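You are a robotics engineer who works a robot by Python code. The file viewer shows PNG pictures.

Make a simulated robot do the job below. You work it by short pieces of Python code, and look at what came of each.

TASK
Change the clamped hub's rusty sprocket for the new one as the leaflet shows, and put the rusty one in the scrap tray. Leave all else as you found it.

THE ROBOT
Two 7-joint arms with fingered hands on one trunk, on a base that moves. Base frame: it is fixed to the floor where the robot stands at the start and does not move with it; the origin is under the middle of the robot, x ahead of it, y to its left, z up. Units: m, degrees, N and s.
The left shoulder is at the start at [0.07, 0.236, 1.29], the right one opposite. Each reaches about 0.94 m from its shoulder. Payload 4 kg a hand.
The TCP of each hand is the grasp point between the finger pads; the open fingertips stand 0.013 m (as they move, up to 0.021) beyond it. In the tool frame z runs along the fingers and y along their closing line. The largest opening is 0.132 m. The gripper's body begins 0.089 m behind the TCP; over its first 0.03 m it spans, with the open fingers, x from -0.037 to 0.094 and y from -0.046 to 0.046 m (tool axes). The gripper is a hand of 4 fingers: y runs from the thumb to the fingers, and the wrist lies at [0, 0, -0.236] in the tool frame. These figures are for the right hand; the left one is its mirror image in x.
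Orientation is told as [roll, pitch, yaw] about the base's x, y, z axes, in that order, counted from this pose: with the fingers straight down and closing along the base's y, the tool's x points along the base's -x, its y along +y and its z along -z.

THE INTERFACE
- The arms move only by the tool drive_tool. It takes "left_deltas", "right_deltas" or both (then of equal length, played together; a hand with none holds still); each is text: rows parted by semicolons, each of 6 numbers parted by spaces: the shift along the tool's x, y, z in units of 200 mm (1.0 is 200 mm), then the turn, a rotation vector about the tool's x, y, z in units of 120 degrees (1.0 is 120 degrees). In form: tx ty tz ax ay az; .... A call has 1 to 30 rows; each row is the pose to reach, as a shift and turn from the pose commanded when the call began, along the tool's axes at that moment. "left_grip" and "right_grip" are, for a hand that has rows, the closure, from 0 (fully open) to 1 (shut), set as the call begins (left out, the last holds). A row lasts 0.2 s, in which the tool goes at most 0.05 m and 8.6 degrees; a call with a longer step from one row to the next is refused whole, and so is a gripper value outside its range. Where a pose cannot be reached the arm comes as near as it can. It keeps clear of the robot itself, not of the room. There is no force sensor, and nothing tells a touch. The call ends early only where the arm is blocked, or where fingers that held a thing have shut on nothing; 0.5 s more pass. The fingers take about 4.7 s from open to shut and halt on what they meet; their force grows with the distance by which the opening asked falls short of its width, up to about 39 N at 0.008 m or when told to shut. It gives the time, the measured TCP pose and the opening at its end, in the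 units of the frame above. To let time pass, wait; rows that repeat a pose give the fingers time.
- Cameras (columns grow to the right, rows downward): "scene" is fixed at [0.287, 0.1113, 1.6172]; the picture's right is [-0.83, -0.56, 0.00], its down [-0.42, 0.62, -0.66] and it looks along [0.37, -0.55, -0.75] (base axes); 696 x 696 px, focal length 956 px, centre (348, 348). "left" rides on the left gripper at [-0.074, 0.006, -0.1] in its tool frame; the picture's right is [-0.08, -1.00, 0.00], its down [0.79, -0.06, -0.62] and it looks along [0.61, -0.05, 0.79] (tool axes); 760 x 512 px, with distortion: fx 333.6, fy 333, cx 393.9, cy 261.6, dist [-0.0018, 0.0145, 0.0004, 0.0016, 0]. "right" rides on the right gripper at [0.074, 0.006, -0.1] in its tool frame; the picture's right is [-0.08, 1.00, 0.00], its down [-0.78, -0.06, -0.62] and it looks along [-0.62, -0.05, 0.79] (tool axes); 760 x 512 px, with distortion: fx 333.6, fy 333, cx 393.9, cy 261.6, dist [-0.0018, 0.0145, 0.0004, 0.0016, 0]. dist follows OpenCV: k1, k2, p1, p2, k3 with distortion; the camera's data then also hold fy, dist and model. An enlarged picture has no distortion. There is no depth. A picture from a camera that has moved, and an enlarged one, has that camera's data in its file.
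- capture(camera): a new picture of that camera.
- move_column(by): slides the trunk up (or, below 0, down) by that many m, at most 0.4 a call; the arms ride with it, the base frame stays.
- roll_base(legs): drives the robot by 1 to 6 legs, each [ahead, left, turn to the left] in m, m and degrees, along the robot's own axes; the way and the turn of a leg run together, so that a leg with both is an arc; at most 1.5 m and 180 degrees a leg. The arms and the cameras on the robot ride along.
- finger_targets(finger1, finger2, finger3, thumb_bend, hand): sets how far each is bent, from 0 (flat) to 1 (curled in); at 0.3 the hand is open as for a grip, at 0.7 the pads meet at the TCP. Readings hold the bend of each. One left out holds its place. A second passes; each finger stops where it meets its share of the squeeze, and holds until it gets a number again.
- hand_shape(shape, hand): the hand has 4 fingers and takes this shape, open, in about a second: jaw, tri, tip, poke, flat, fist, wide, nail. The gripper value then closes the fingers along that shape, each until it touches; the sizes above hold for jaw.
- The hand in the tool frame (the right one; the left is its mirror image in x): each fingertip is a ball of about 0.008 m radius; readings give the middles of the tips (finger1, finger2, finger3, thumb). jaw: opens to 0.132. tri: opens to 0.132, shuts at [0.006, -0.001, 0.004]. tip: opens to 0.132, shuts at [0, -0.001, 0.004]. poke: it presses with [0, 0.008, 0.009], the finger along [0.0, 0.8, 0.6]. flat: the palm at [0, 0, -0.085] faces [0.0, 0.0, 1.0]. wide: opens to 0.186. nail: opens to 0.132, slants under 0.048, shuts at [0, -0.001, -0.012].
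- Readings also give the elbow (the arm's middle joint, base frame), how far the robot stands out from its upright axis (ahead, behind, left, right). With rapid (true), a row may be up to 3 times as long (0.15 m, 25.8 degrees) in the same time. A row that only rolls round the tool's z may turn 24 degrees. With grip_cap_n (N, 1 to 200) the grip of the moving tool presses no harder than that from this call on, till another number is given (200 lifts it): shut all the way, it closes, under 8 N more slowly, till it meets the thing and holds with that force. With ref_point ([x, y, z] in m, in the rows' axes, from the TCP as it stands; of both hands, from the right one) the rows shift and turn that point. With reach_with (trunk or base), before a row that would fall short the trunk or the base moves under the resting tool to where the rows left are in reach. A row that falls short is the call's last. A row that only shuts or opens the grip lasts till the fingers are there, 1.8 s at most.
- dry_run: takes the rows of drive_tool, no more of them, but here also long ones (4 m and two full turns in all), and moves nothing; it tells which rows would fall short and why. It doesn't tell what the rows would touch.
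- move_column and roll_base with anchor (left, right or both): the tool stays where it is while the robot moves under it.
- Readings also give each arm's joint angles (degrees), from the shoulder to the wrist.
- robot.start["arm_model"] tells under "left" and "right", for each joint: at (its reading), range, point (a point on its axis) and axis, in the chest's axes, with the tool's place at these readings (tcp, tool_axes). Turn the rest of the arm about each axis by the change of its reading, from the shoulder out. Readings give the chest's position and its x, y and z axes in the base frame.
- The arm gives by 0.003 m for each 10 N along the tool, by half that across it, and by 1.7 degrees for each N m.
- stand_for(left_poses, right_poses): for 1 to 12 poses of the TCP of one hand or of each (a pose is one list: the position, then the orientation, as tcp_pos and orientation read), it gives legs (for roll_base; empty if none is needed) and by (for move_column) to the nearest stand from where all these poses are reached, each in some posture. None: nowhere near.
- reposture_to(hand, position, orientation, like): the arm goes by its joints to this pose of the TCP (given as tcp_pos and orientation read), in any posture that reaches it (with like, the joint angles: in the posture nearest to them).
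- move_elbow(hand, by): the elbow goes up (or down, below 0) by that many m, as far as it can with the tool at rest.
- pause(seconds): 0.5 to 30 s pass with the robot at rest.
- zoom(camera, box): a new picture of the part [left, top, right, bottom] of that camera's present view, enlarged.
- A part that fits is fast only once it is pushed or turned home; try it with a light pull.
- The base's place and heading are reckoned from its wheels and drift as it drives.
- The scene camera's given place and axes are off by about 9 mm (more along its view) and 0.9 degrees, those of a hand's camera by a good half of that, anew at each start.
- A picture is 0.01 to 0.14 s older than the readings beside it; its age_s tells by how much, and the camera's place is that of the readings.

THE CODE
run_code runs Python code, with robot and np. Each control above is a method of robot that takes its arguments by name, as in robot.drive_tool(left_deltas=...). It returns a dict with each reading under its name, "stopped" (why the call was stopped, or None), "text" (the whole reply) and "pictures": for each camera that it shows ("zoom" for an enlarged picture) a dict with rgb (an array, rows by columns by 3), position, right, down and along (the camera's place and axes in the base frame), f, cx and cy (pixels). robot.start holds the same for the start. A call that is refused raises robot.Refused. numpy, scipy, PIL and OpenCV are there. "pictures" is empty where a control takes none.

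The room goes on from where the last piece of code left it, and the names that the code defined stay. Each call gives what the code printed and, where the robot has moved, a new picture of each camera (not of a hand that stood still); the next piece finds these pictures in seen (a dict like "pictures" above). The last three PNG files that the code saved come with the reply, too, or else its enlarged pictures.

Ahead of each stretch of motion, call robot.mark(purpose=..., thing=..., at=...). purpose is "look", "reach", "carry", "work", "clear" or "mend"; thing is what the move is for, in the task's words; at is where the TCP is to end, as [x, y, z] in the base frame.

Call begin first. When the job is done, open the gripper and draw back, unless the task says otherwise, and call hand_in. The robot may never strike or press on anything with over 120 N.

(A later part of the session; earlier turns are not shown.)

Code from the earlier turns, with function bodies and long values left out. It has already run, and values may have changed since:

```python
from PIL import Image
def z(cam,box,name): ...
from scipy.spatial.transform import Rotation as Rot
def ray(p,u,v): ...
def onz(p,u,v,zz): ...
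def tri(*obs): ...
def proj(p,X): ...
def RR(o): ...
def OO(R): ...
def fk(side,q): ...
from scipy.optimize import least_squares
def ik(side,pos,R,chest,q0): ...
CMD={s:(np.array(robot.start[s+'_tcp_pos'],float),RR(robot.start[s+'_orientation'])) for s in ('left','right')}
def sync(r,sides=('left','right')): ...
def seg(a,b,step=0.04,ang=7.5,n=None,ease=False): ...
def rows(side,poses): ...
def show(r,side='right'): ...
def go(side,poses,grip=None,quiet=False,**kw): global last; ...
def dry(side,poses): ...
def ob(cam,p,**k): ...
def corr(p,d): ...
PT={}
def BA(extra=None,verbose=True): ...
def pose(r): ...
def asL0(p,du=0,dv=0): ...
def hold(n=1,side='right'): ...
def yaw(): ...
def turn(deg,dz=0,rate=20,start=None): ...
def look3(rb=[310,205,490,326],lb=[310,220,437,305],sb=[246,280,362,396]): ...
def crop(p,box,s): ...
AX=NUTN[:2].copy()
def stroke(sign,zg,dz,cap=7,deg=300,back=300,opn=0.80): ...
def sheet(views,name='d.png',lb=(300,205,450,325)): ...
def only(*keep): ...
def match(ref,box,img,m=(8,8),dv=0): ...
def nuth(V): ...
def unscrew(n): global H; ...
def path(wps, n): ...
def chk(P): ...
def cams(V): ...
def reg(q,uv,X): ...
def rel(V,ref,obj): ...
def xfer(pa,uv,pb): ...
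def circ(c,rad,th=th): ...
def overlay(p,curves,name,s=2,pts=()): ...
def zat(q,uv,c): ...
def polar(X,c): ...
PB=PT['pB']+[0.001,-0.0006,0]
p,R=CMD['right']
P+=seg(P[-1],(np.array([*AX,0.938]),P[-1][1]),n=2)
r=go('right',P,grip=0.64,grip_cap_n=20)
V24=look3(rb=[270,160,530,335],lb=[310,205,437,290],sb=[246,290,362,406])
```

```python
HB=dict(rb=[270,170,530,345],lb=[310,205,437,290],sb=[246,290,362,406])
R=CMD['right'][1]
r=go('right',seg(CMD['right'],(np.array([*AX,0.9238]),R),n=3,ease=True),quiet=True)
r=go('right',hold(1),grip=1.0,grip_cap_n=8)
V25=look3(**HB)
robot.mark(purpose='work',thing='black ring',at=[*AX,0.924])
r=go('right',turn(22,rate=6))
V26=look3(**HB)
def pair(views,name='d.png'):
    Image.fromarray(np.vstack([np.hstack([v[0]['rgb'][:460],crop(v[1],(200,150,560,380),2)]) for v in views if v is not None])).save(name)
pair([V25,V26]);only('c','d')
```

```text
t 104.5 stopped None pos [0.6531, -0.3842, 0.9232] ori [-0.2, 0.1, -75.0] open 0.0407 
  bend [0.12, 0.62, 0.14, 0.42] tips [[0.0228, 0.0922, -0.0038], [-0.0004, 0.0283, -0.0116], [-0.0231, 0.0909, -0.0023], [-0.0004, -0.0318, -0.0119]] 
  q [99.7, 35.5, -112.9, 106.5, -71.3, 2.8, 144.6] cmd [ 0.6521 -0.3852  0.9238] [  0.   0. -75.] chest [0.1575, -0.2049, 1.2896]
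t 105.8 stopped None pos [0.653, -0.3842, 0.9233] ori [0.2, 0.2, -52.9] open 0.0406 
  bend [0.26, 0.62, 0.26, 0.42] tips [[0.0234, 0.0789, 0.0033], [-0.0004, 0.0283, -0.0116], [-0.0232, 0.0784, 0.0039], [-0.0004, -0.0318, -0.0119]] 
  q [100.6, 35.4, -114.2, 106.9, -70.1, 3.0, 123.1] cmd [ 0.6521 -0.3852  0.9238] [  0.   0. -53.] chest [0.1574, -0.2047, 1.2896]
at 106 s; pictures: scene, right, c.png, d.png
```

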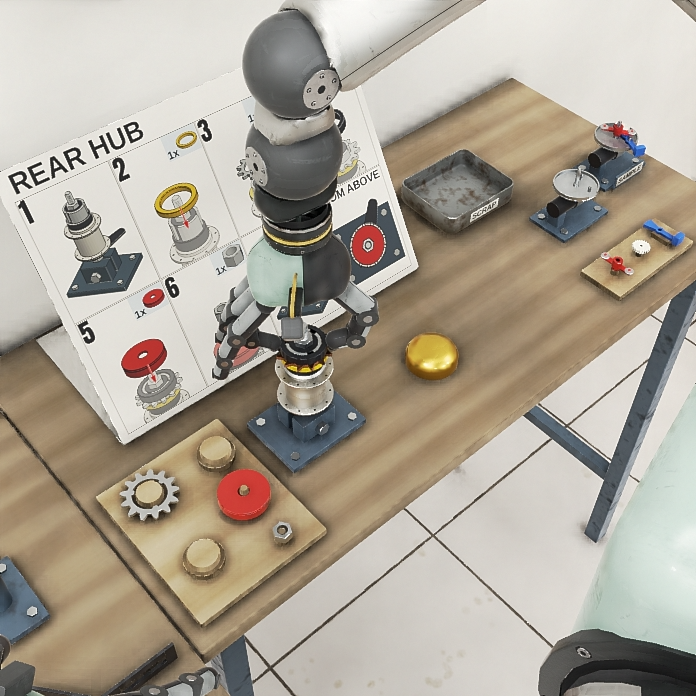

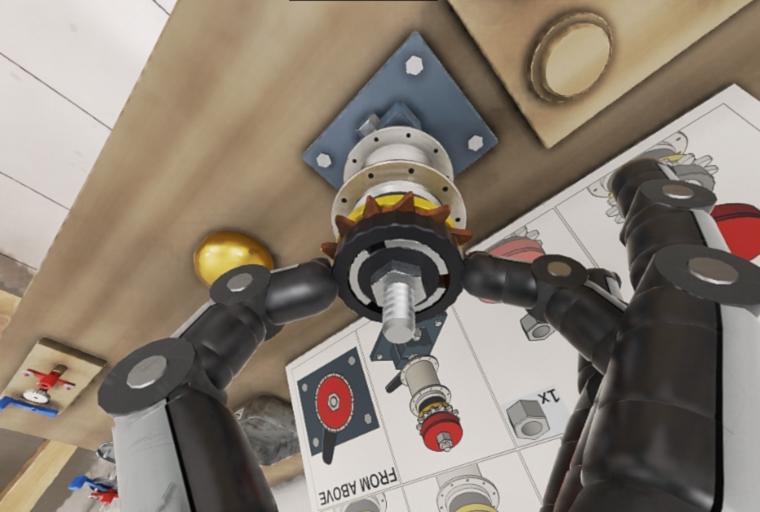

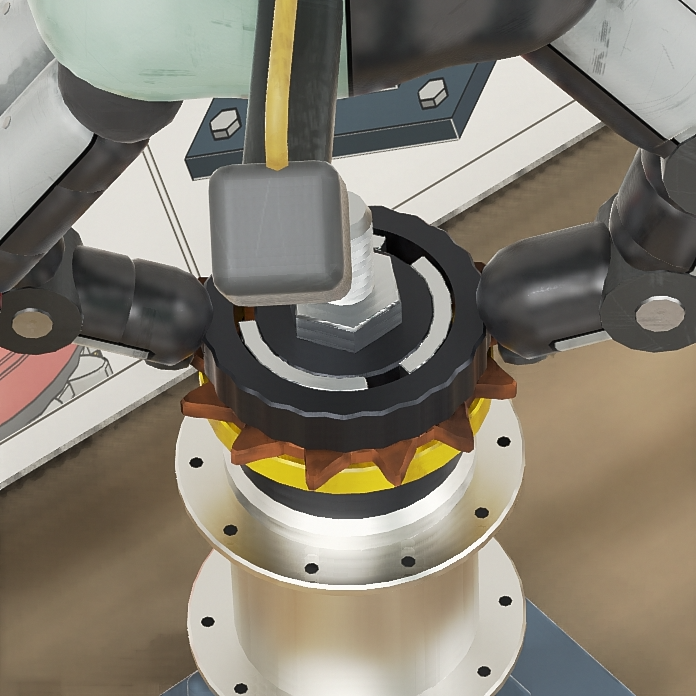

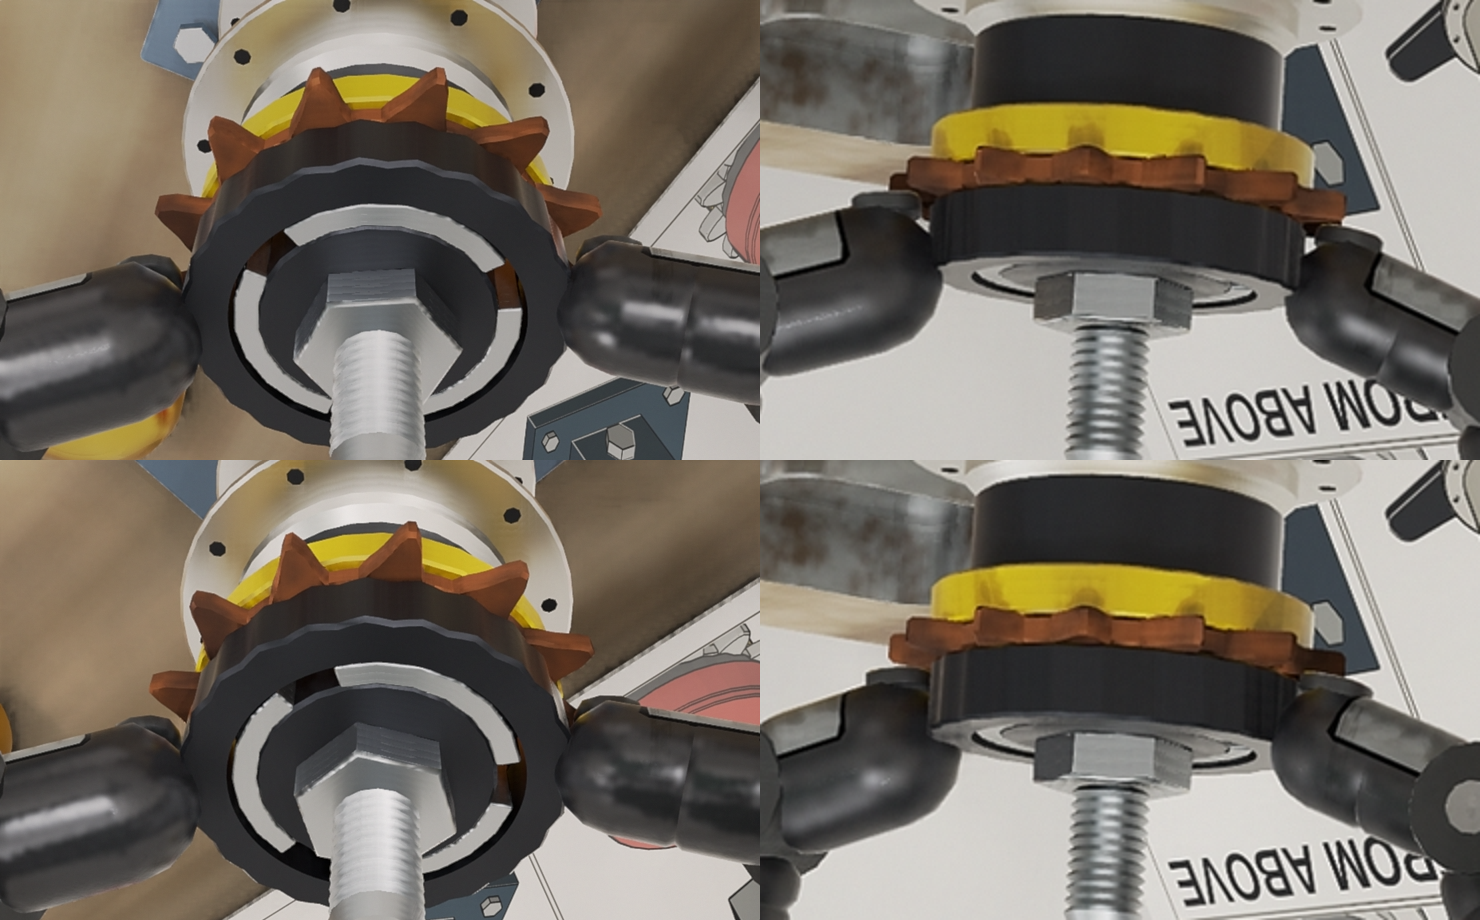

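```python
r=go('right',turn(293,dz=0.0003,rate=21))
V27=look3(**HB)
pair([V25,V27]);only('c','d')
```

```text
t 109.0 stopped None pos [0.6527, -0.3845, 0.9246] ori [0.0, -0.1, -119.8] open 0.0397 
  bend [0.27, 0.62, 0.26, 0.42] tips [[0.0233, 0.0784, 0.0042], [-0.0004, 0.0283, -0.0116], [-0.0232, 0.0784, 0.0039], [-0.0001, -0.0311, -0.0126]] 
  q [112.2, 29.5, -131.0, 108.8, -56.2, 9.1, -165.1] cmd [ 0.6521 -0.3852  0.9241] [   0.    0. -120.] chest [0.1595, -0.2061, 1.2892]
at 109 s; pictures: scene, right, c.png, d.png
```

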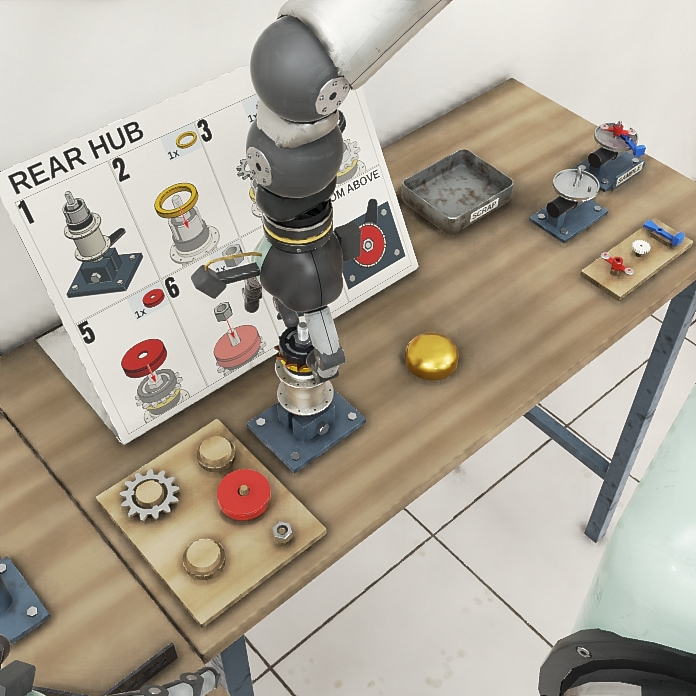

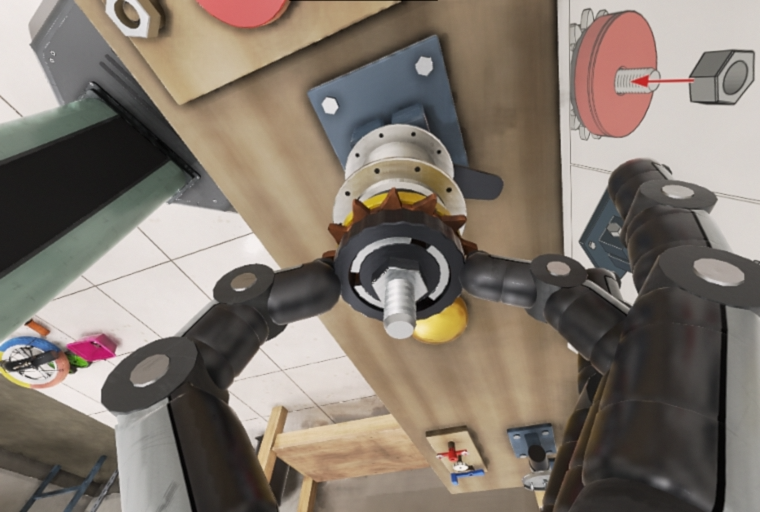

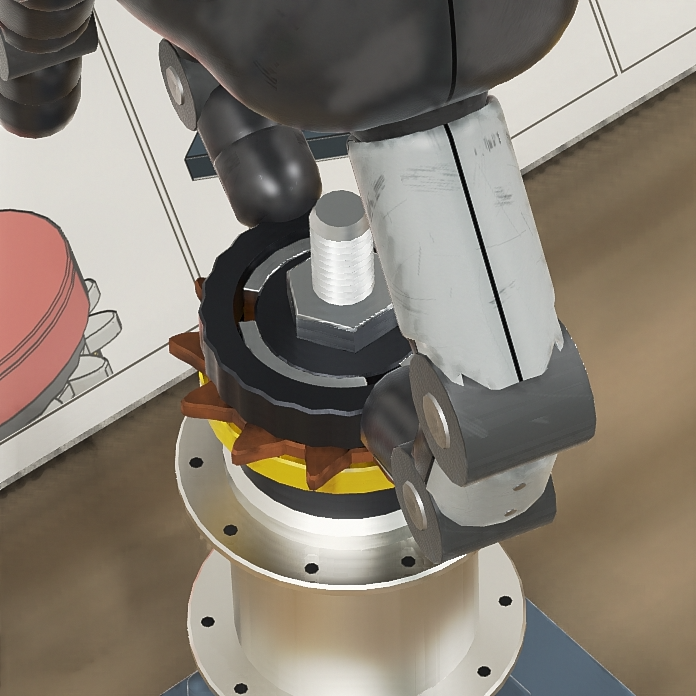

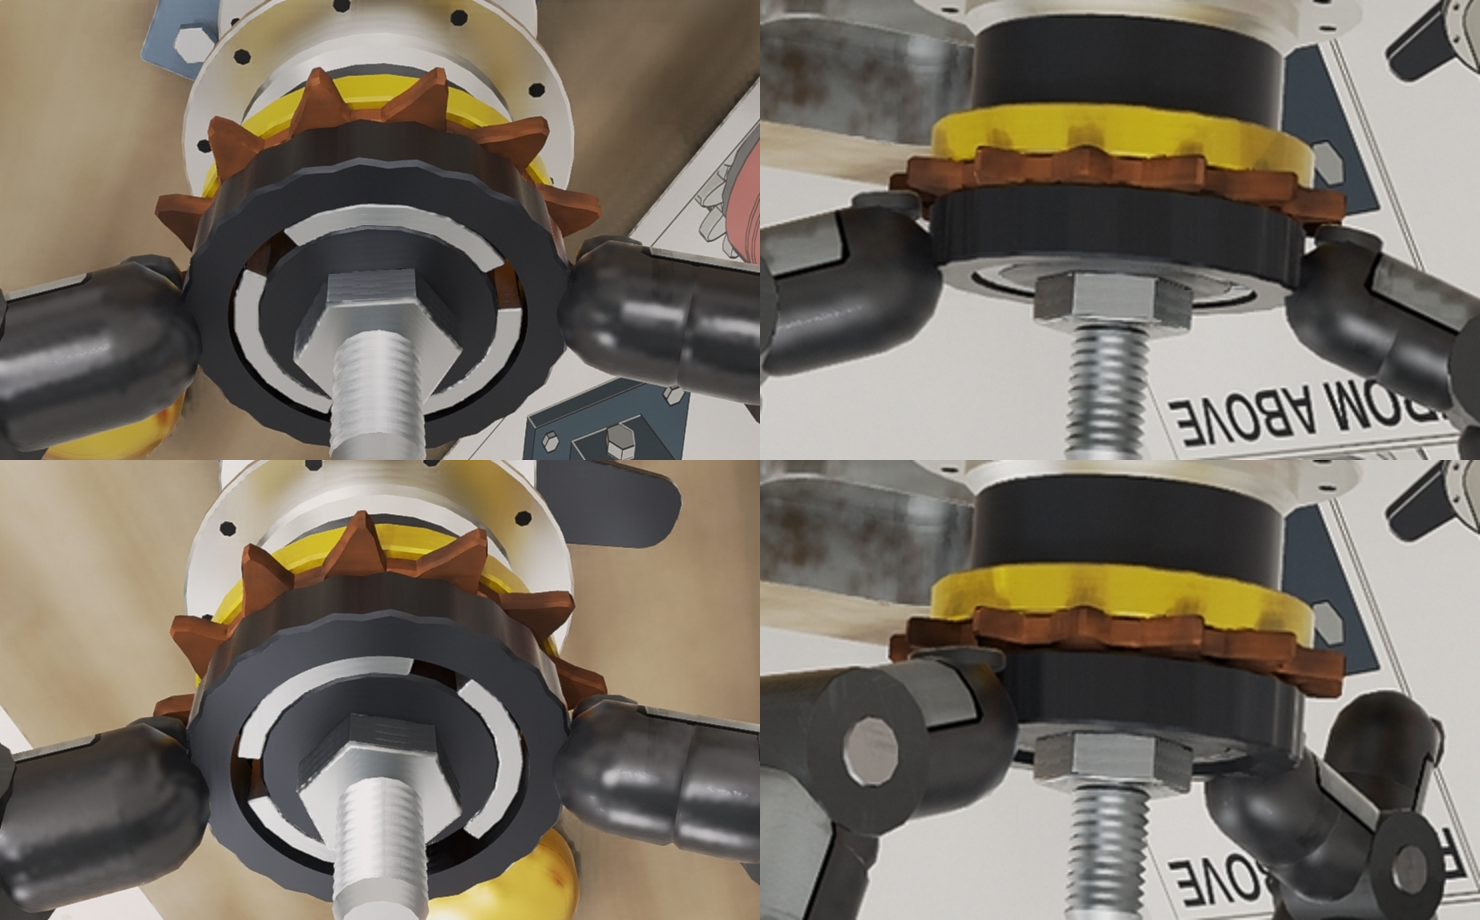

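```python
def ringline(V):
    g=V[2]['rgb'].astype(float);g=g[...,2]*(np.abs(g[...,0]-g[...,2])<25)
    us=np.arange(262,345)
    v0=313+103*np.sqrt(1-((us-345.5)/146)**2)
    offs=np.arange(-40,8,0.5)
    from scipy.ndimage import map_coordinates
    prof=np.array([map_coordinates(g,[v0+o,us],order=1).mean() for o in offs])
    return offs,prof
def ringh(V,hexp):
    o,p=ringline(V);m=(np.abs(o+hexp*4.3)<11)
    i=np.argmax(np.where(m,p,-1));w=np.clip(p[i-6:i+7]-p[i-6:i+7].min(),0,None)
    return round(float(-(o[i-6:i+7]@w/w.sum())/4.3),2)
print(ringh(V24,0),ringh(V26,0),ringh(V27,1))
RH0=ringh(V24,0)
def rstroke(sign,zg,dz,cap=8,deg=325,back=325):
    p,R=CMD['right']
    P=hold(1)+turn(-sign*back,dz=zg-p[2],rate=23.3)
    P=[(np.r_[AX,a[2]],b) for a,b in P]
    r=go('right',P,grip=0.637,grip_cap_n=20,quiet=True)
    if r['stopped']: return None
    o=r['right_opening']
    r=go('right',hold(1),grip=1.0,grip_cap_n=cap,quiet=True)
    A=look3(**HB)
    print('open',o,'closed',r['right_opening'],r['right_tcp_pos'],r['right_orientation'],r['right_joint angles'],r['time'])
    if r['stopped'] or not 0.038<r['right_opening']<0.046: return A,None
    r=go('right',turn(sign*deg,dz=dz,rate=23.3),quiet=True)
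    print('   end',r['right_opening'],r['right_tcp_pos'],r['right_orientation'],r['right_joint angles'],r['time'],r['stopped'])
    return A,look3(**HB)
RS=[rstroke(1,0.9238,0.0006)]
print(ringh(RS[-1][1],2)-RH0)
pair(RS[-1]);only('c','d')
```

```text
-0.17 -0.12 0.73
open 0.0483 closed 0.0389 [0.6528, -0.3845, 0.9235] [0.2, -0.1, -84.9] [98.9, 36.0, -111.7, 106.9, -72.2, 1.8, 154.7] 114.6
   end 0.039 [0.6532, -0.3854, 0.9249] [0.2, -0.2, -119.8] [112.1, 29.6, -130.9, 108.9, -56.4, 8.8, -165.2] 117.8 None
1.76
at 118 s; pictures: scene, c.png, d.png
```

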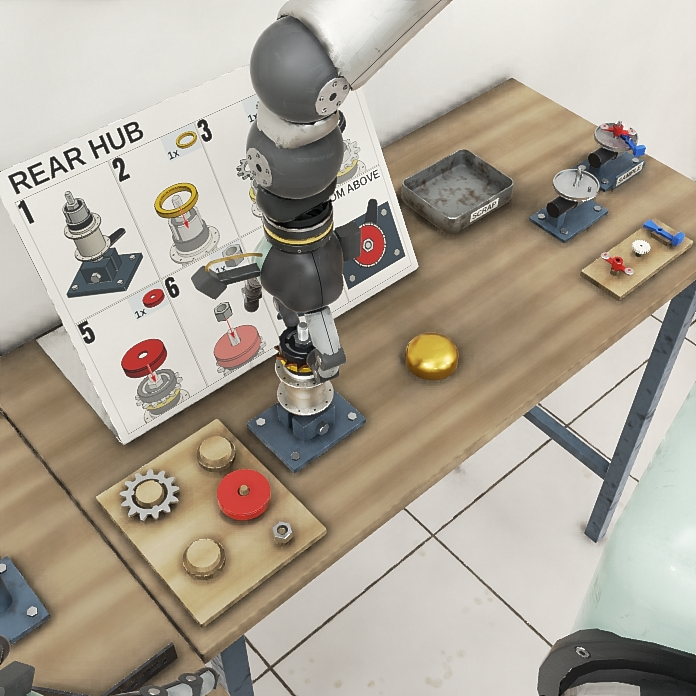

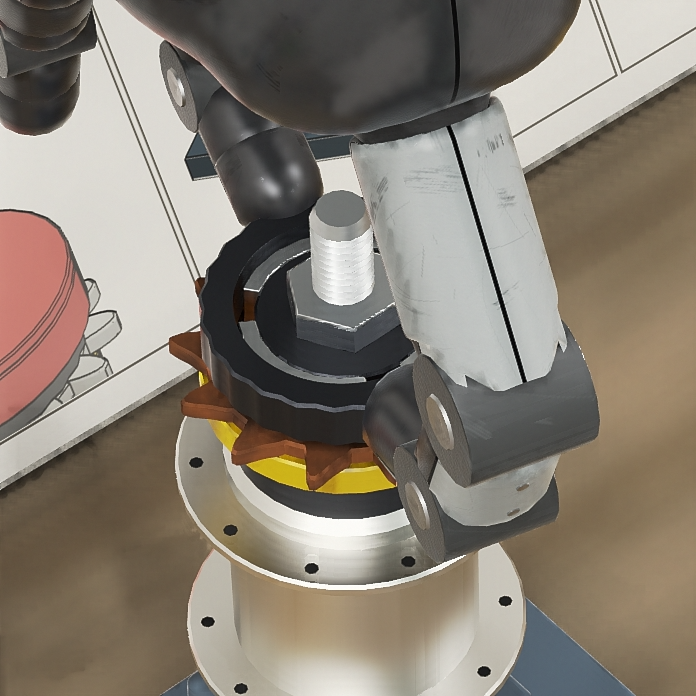

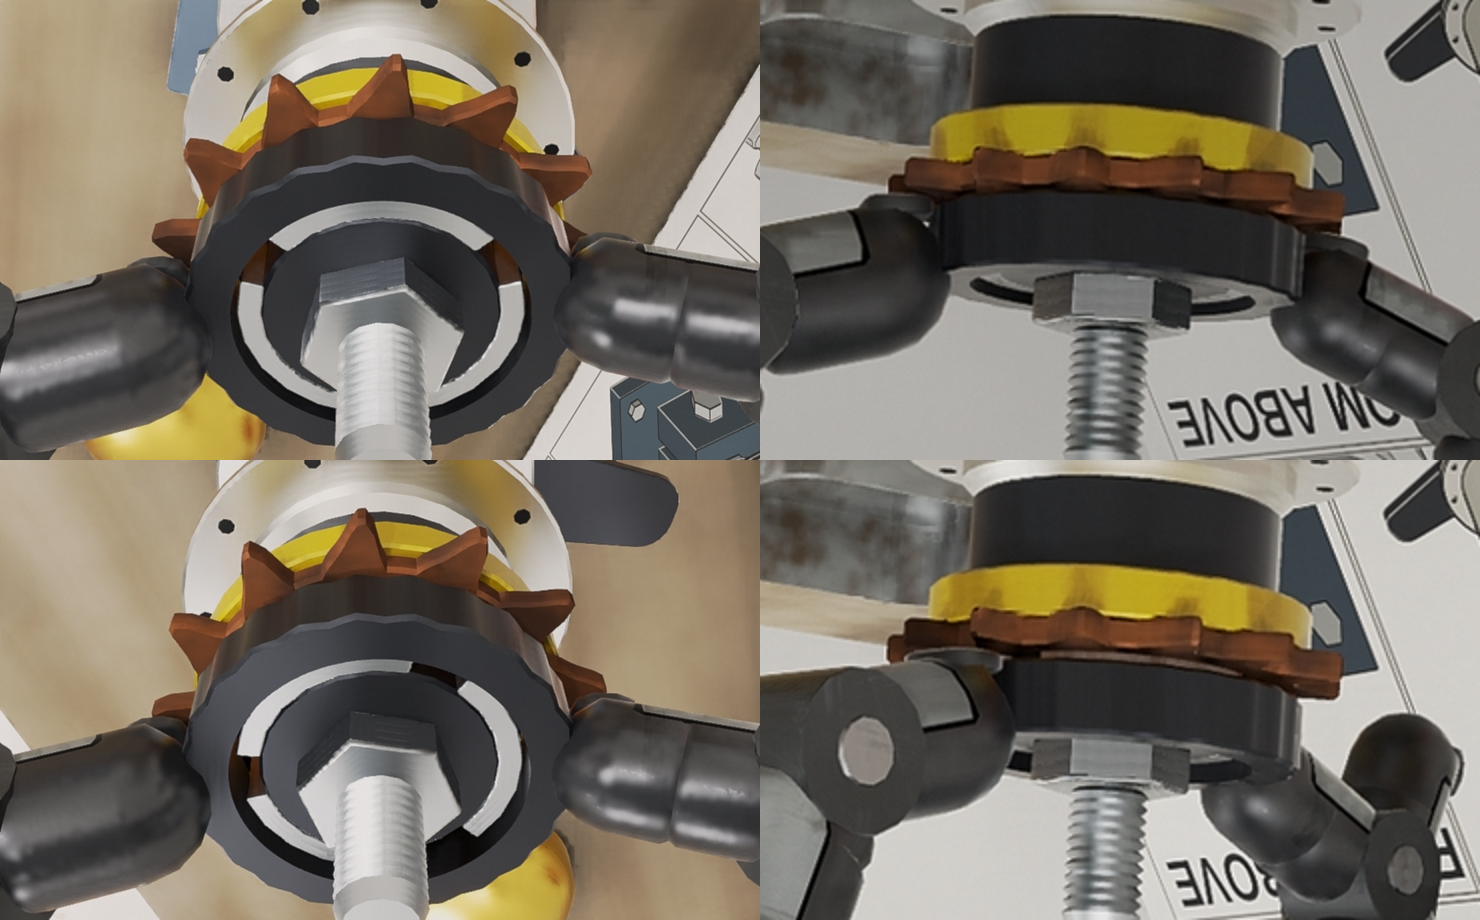

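```python
HR=1.76
RS.append(rstroke(1,0.9238,0.0017))
h=ringh(RS[-1][1],HR+1.5)-RH0;print(h)
pair(RS[-1]);only('c','d')
```

```text
open 0.0487 closed 0.0404 [0.652, -0.3857, 0.9248] [-0.1, 0.0, -84.7] [98.6, 36.0, -111.3, 106.6, -72.5, 2.1, 154.2] 123.4
   end 0.0402 [0.6514, -0.3852, 0.9249] [0.1, -0.2, -119.8] [112.1, 29.4, -130.8, 108.9, -56.5, 8.9, -165.1] 126.7 None
2.7199999999999998
at 127 s; pictures: scene, c.png, d.png
```

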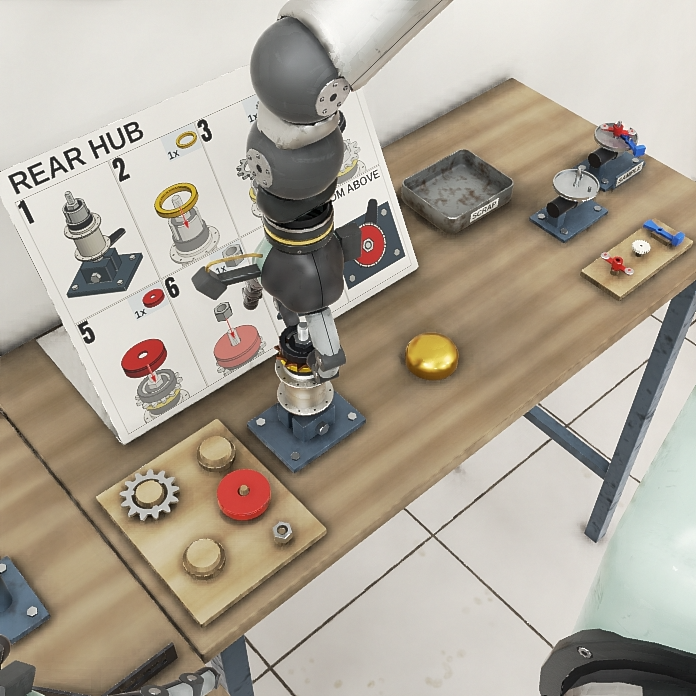

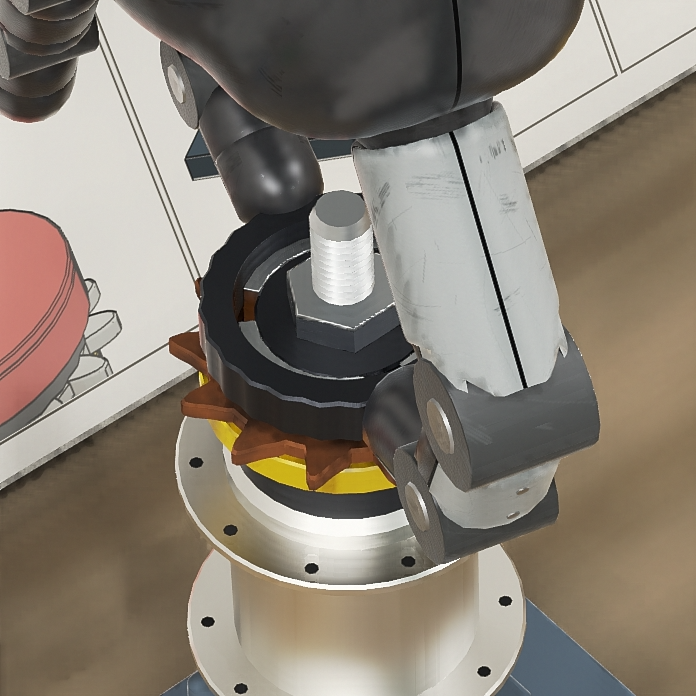

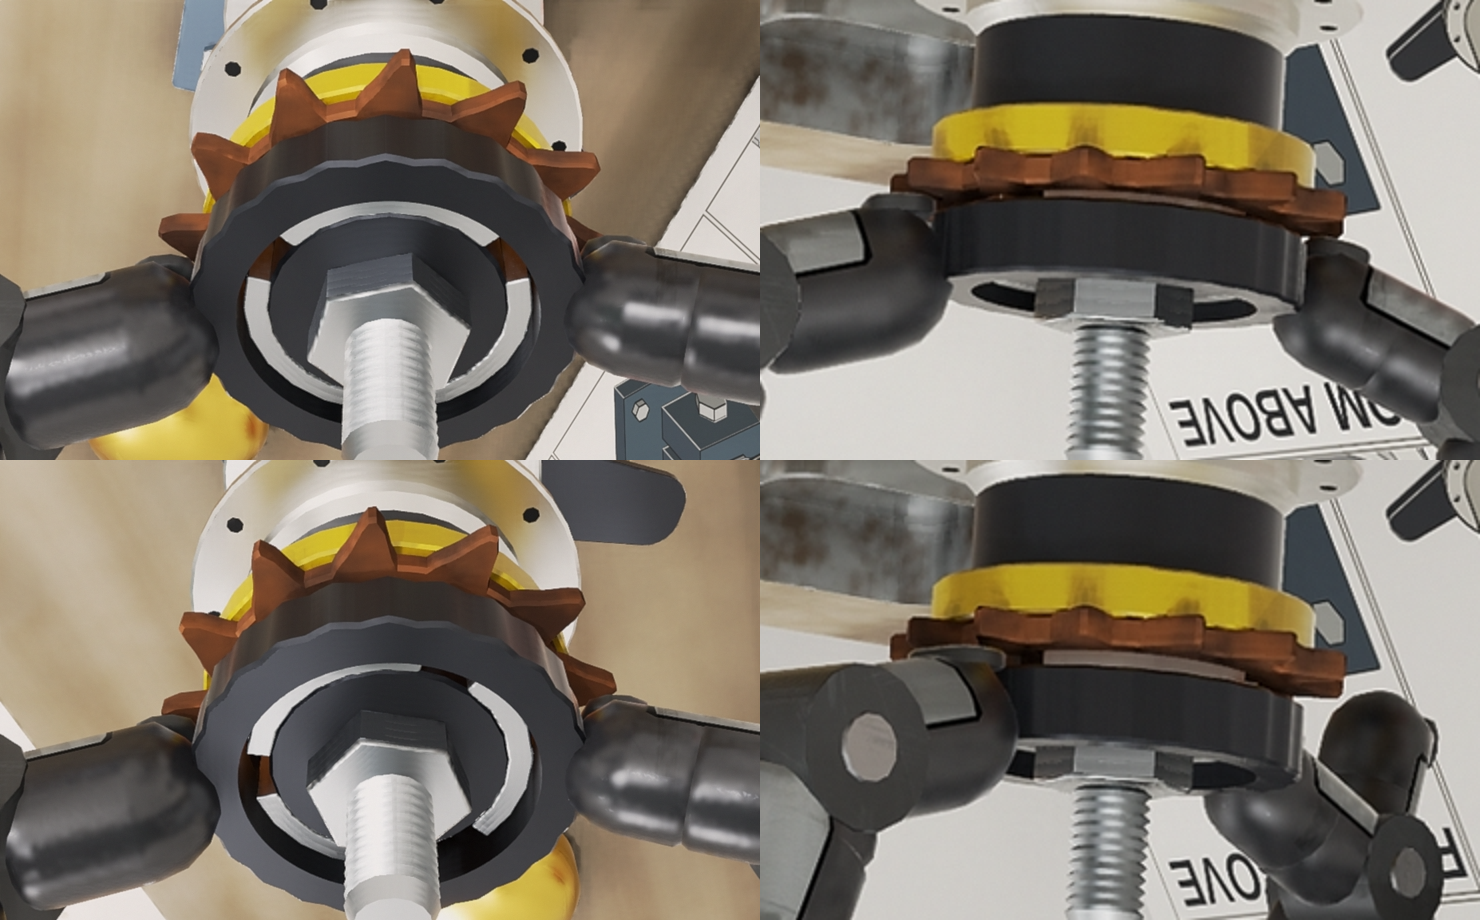

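```python
HR=2.7
RS.append(rstroke(1,0.9238,0.0020))
h=ringh(RS[-1][1],HR+1.8)-RH0;print(h)
pair(RS[-1]);only('c','d')
```

```text
open 0.0491 closed 0.041 [0.6516, -0.386, 0.9229] [-0.1, -0.2, -85.0] [97.8, 36.1, -110.3, 106.5, -73.3, 1.6, 154.2] 132.3
   end 0.0406 [0.6523, -0.3857, 0.9261] [0.2, 0.0, -119.7] [111.9, 29.9, -130.2, 109.0, -57.0, 8.7, -165.3] 135.5 None
4.9799999999999995
at 136 s; pictures: scene, c.png, d.png
```

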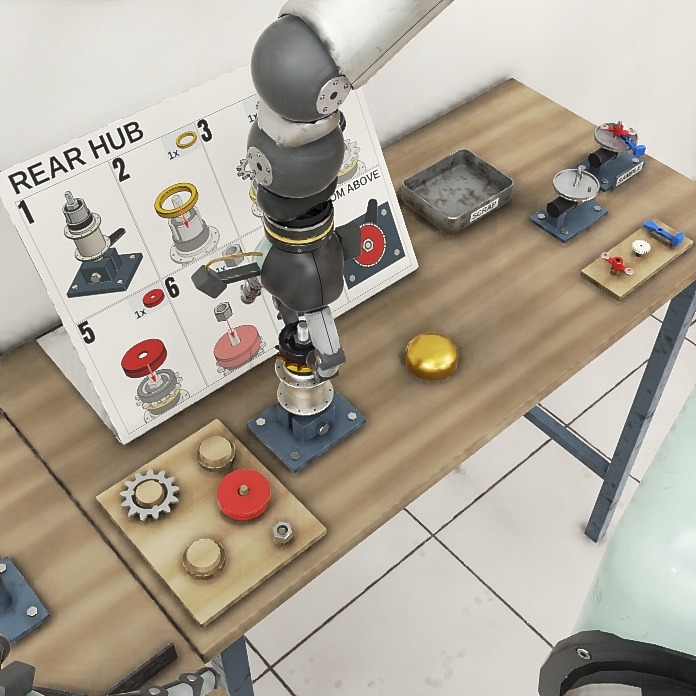

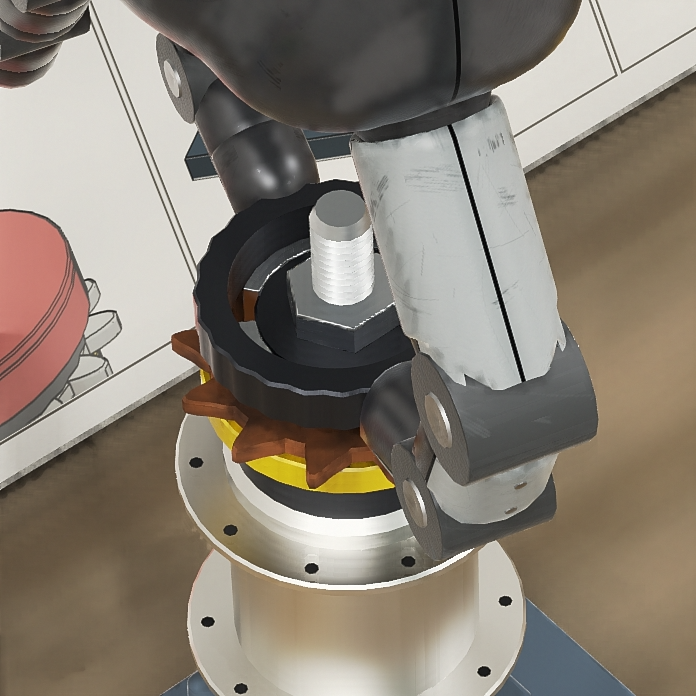

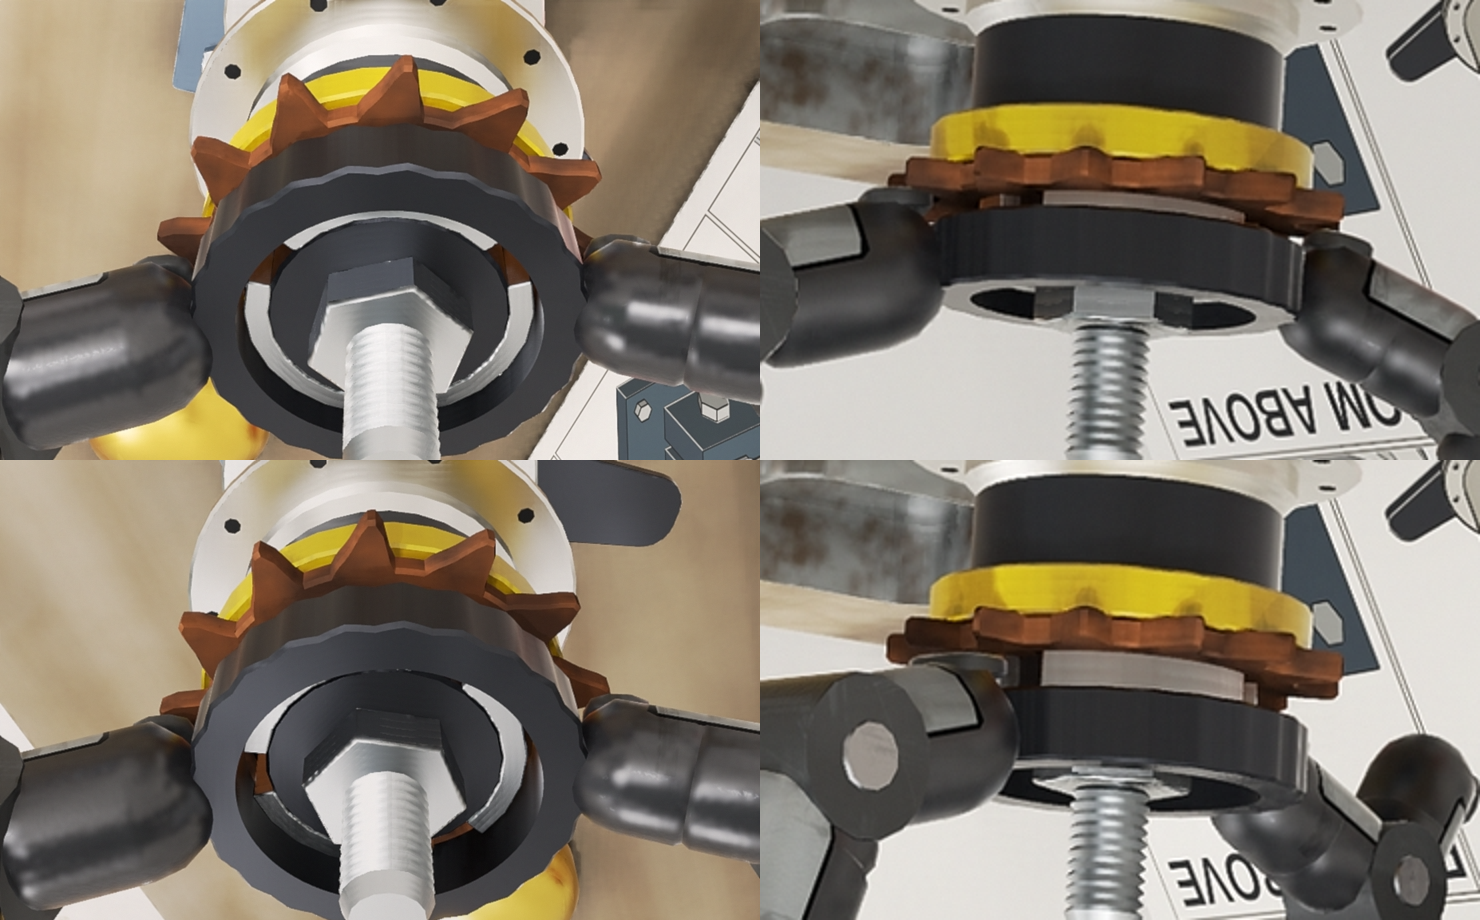

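```python
robot.mark(purpose='carry',thing='black lockring',at=[PB[0],PB[1],0.812])
p,R=CMD['right']
r=go('right',[(p+[0,0,h],R) for h in (0.002,0.005,0.011,0.02,0.03,0.04)],grip_cap_n=15)
V28=look3(rb=[270,170,530,345],lb=[310,230,437,315])
```

```text
t 137.1 stopped None pos [0.6502, -0.3839, 0.9671] ori [0.1, -0.1, -120.0] open 0.0401 
  bend [0.27, 0.62, 0.25, 0.45] tips [[0.0226, 0.0769, 0.0035], [0.0002, 0.0278, -0.0108], [-0.023, 0.0787, 0.0022], [0.0, -0.0288, -0.0135]] 
  q [116.4, 31.1, -128.2, 111.0, -60.1, 12.5, -164.4] cmd [ 0.6521 -0.3852  0.9658] [   0.    0. -120.] chest [0.1595, -0.2055, 1.2883]
at 137 s; pictures: scene, right, a.png, b.png, c.png
```

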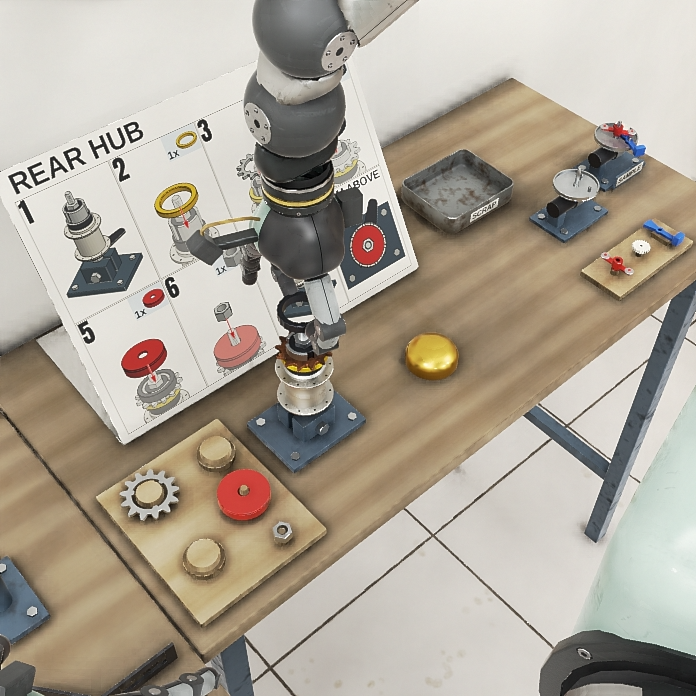

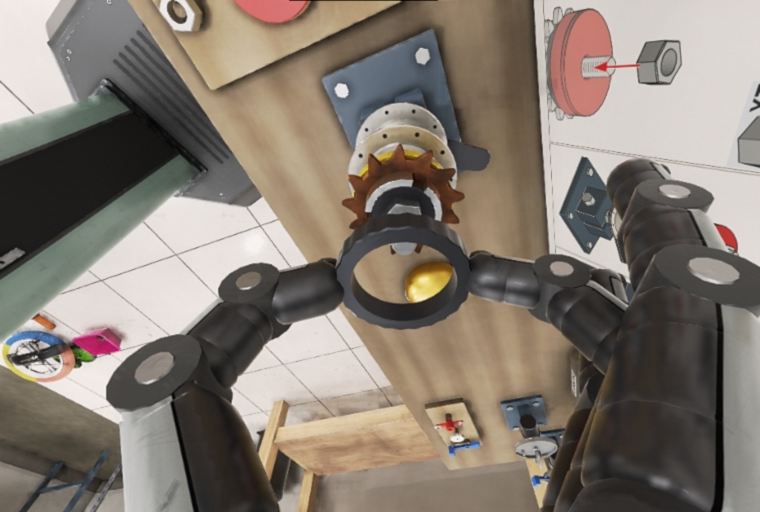

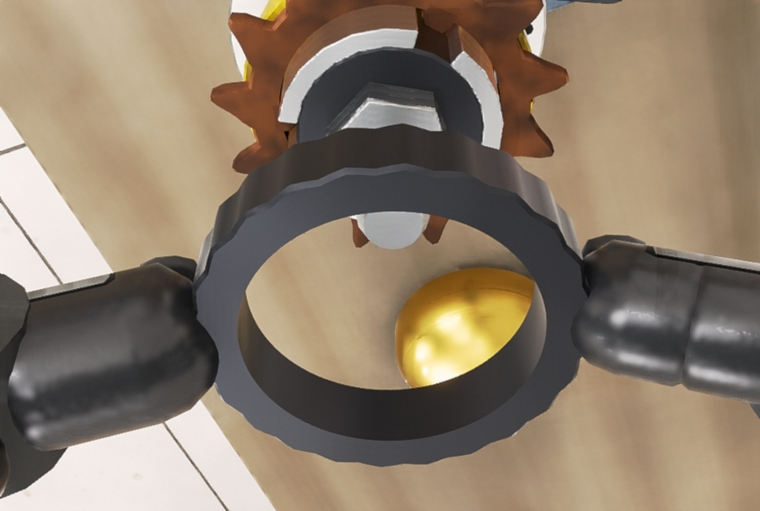

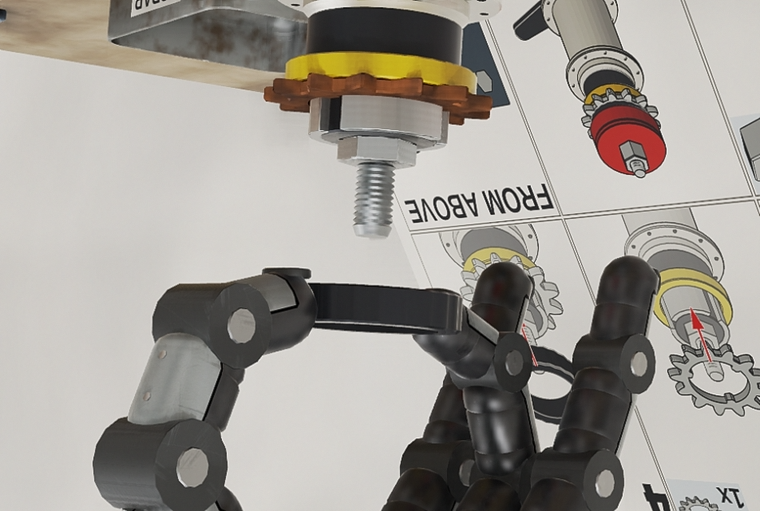

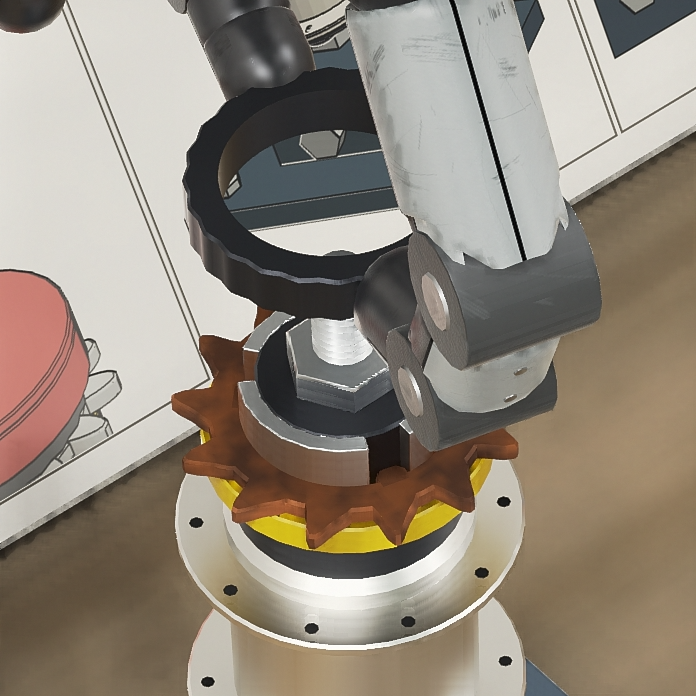

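```python
p=CMD['right'][0]
P=path([(0,*p,240),(3,p[0],p[1]+0.012,0.982,222),(9,p[0]-0.012,p[1]+0.125,0.98,173),(14,PB[0],PB[1]-0.002,0.91,131),(18,PB[0],PB[1],0.842,103),(20,PB[0],PB[1],0.828,100)],20)
tilt=Rot.from_euler('x',-2.0,degrees=True)
P=[(a,b@Rot.from_rotvec(tilt.as_rotvec()*(i+1)/20).as_matrix()) for i,(a,b) in enumerate(P)]
print(chk(P))
r=go('right',P)
PBB=dict(rb=[270,170,530,345],lb=[350,80,490,174],sb=[145,485,261,601])
V29=look3(**PBB)
```

```text
(np.float64(0.023), np.float64(8.6))
t 141.5 stopped None pos [0.6339, -0.1933, 0.8271] ori [2.0, 0.0, 99.9] open 0.0401 
  bend [0.27, 0.62, 0.25, 0.45] tips [[0.0233, 0.0786, 0.0049], [0.0002, 0.0278, -0.0108], [-0.0228, 0.0791, 0.0036], [0.0, -0.0288, -0.0135]] 
  q [85.7, 5.1, -111.7, 85.2, -68.1, -0.8, -19.6] cmd [ 0.6342 -0.1939  0.828 ] [  2.   0. 100.] chest [0.1594, -0.2044, 1.2881]
at 141 s; pictures: scene, right, a.png, b.png, c.png
```

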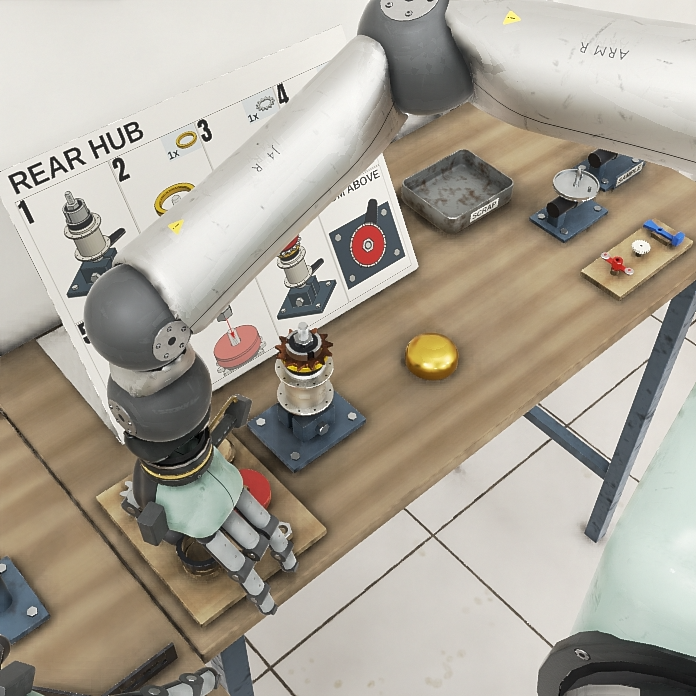

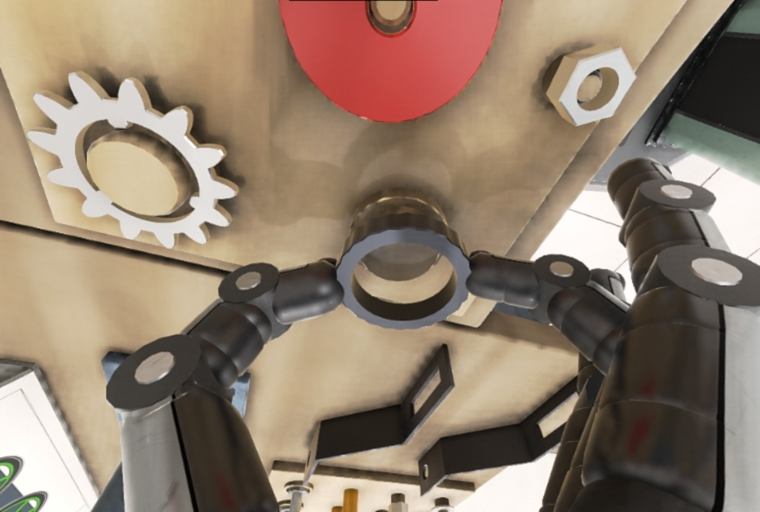

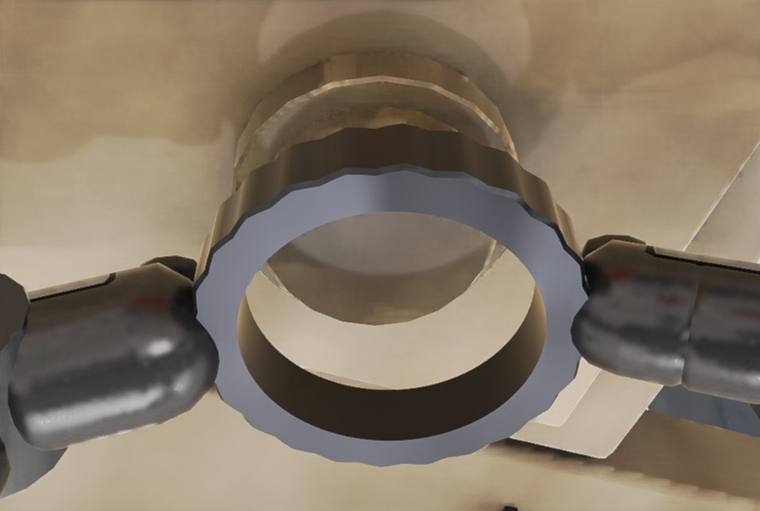

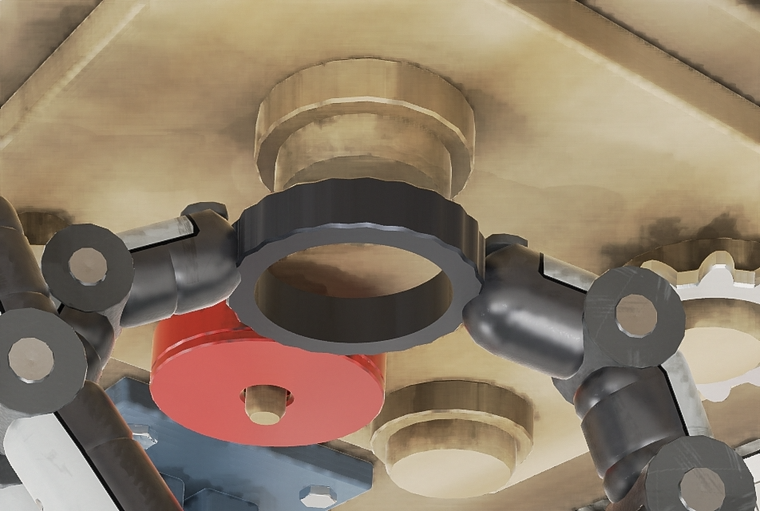

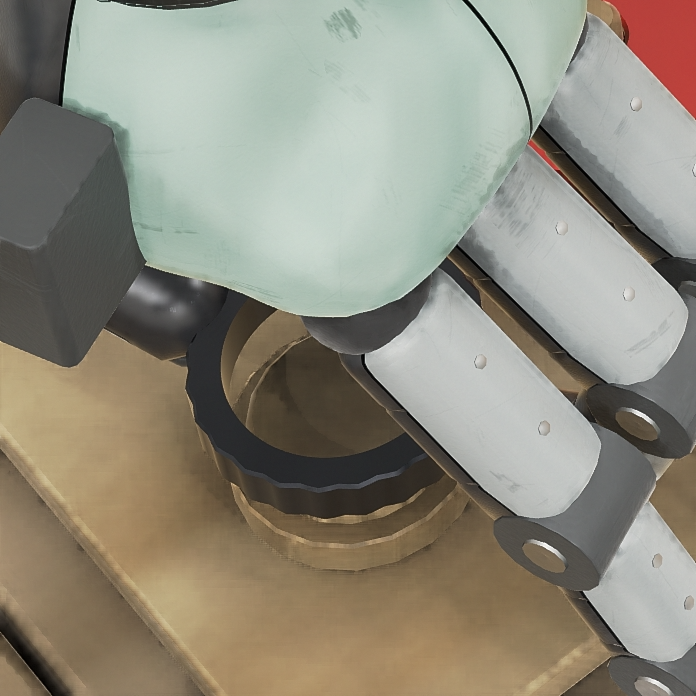

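```python
from scipy.ndimage import map_coordinates, gaussian_filter
def nrm(a,b): n=np.array([a,b,1.]);return n/np.linalg.norm(n)
def onplane(q,uv,c,n):
    uv=np.atleast_2d(np.array(uv,float))
    d=np.array(q['along'])+np.outer((uv[:,0]-q['cx'])/q['f'],q['right'])+np.outer((uv[:,1]-q['cy'])/q['f'],q['down'])
    o=np.array(q['position']);return o+d*(((c-o)@n)/(d@n))[:,None]
def fitc(C,pts,c0,r0,tilt=False,fixr=False,fixz=False):
    def f(x):
        c=x[:3];n=nrm(x[4],x[5]);res=[]
        for q,uv in zip(C,pts):
            if uv is None or len(uv)==0: continue
            w=abs((c-q['position'])@n)/np.linalg.norm(c-q['position'])
            res+=list((np.linalg.norm(onplane(q,uv,c,n)-c,axis=1)-x[3])*1000*w**.5)
        res+=[x[4]*(0.1 if tilt else 1e3),x[5]*(0.1 if tilt else 1e3),(x[3]-r0)*(1e5 if fixr else 1),(x[2]-c0[2])*(1e5 if fixz else 1)]
        return np.array(res)
    s=least_squares(f,np.r_[c0,r0,0,0],loss='soft_l1',f_scale=0.15,x_scale=[1e-3]*4+[.02]*2)
    print('  c',(s.x[:3]*1000).round(2),'r',round(s.x[3]*1000,2),'tilt',np.degrees(s.x[4:]).round(1),'rms',np.sqrt(np.mean(s.fun[:-4]**2)).round(2),len(s.fun)-4)
    return s.x
C=cams(V29)
a=fitc(C,[[(238,328),(392,211),(547,323),(392,440)],[(254,290),(353,243),(453,297),(353,343)],[(220,365),(330,458)]],PT['pB']+[0,0,.018],.0177,tilt=True)
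b=fitc(C,[[(378,77),(236,180),(516,160),(305,95),(460,98)],[(254,155),(365,98),(475,163)],[(350,546),(233,490),(465,495)]],PT['pB']-[0,0,.007],.02)
SPR29=z('right',[10,60,290,248],'a.png')
HUB29=z('scene',[246,290,362,406],'b.png')
```

```text
c [ 632.88 -193.66  842.11] r 17.77 tilt [-0.4  0.4] rms 0.43 10
  c [ 633.22 -193.1   816.89] r 20.19 tilt [ 0. -0.] rms 0.66 11
at 141 s; pictures: a.png, b.png
```

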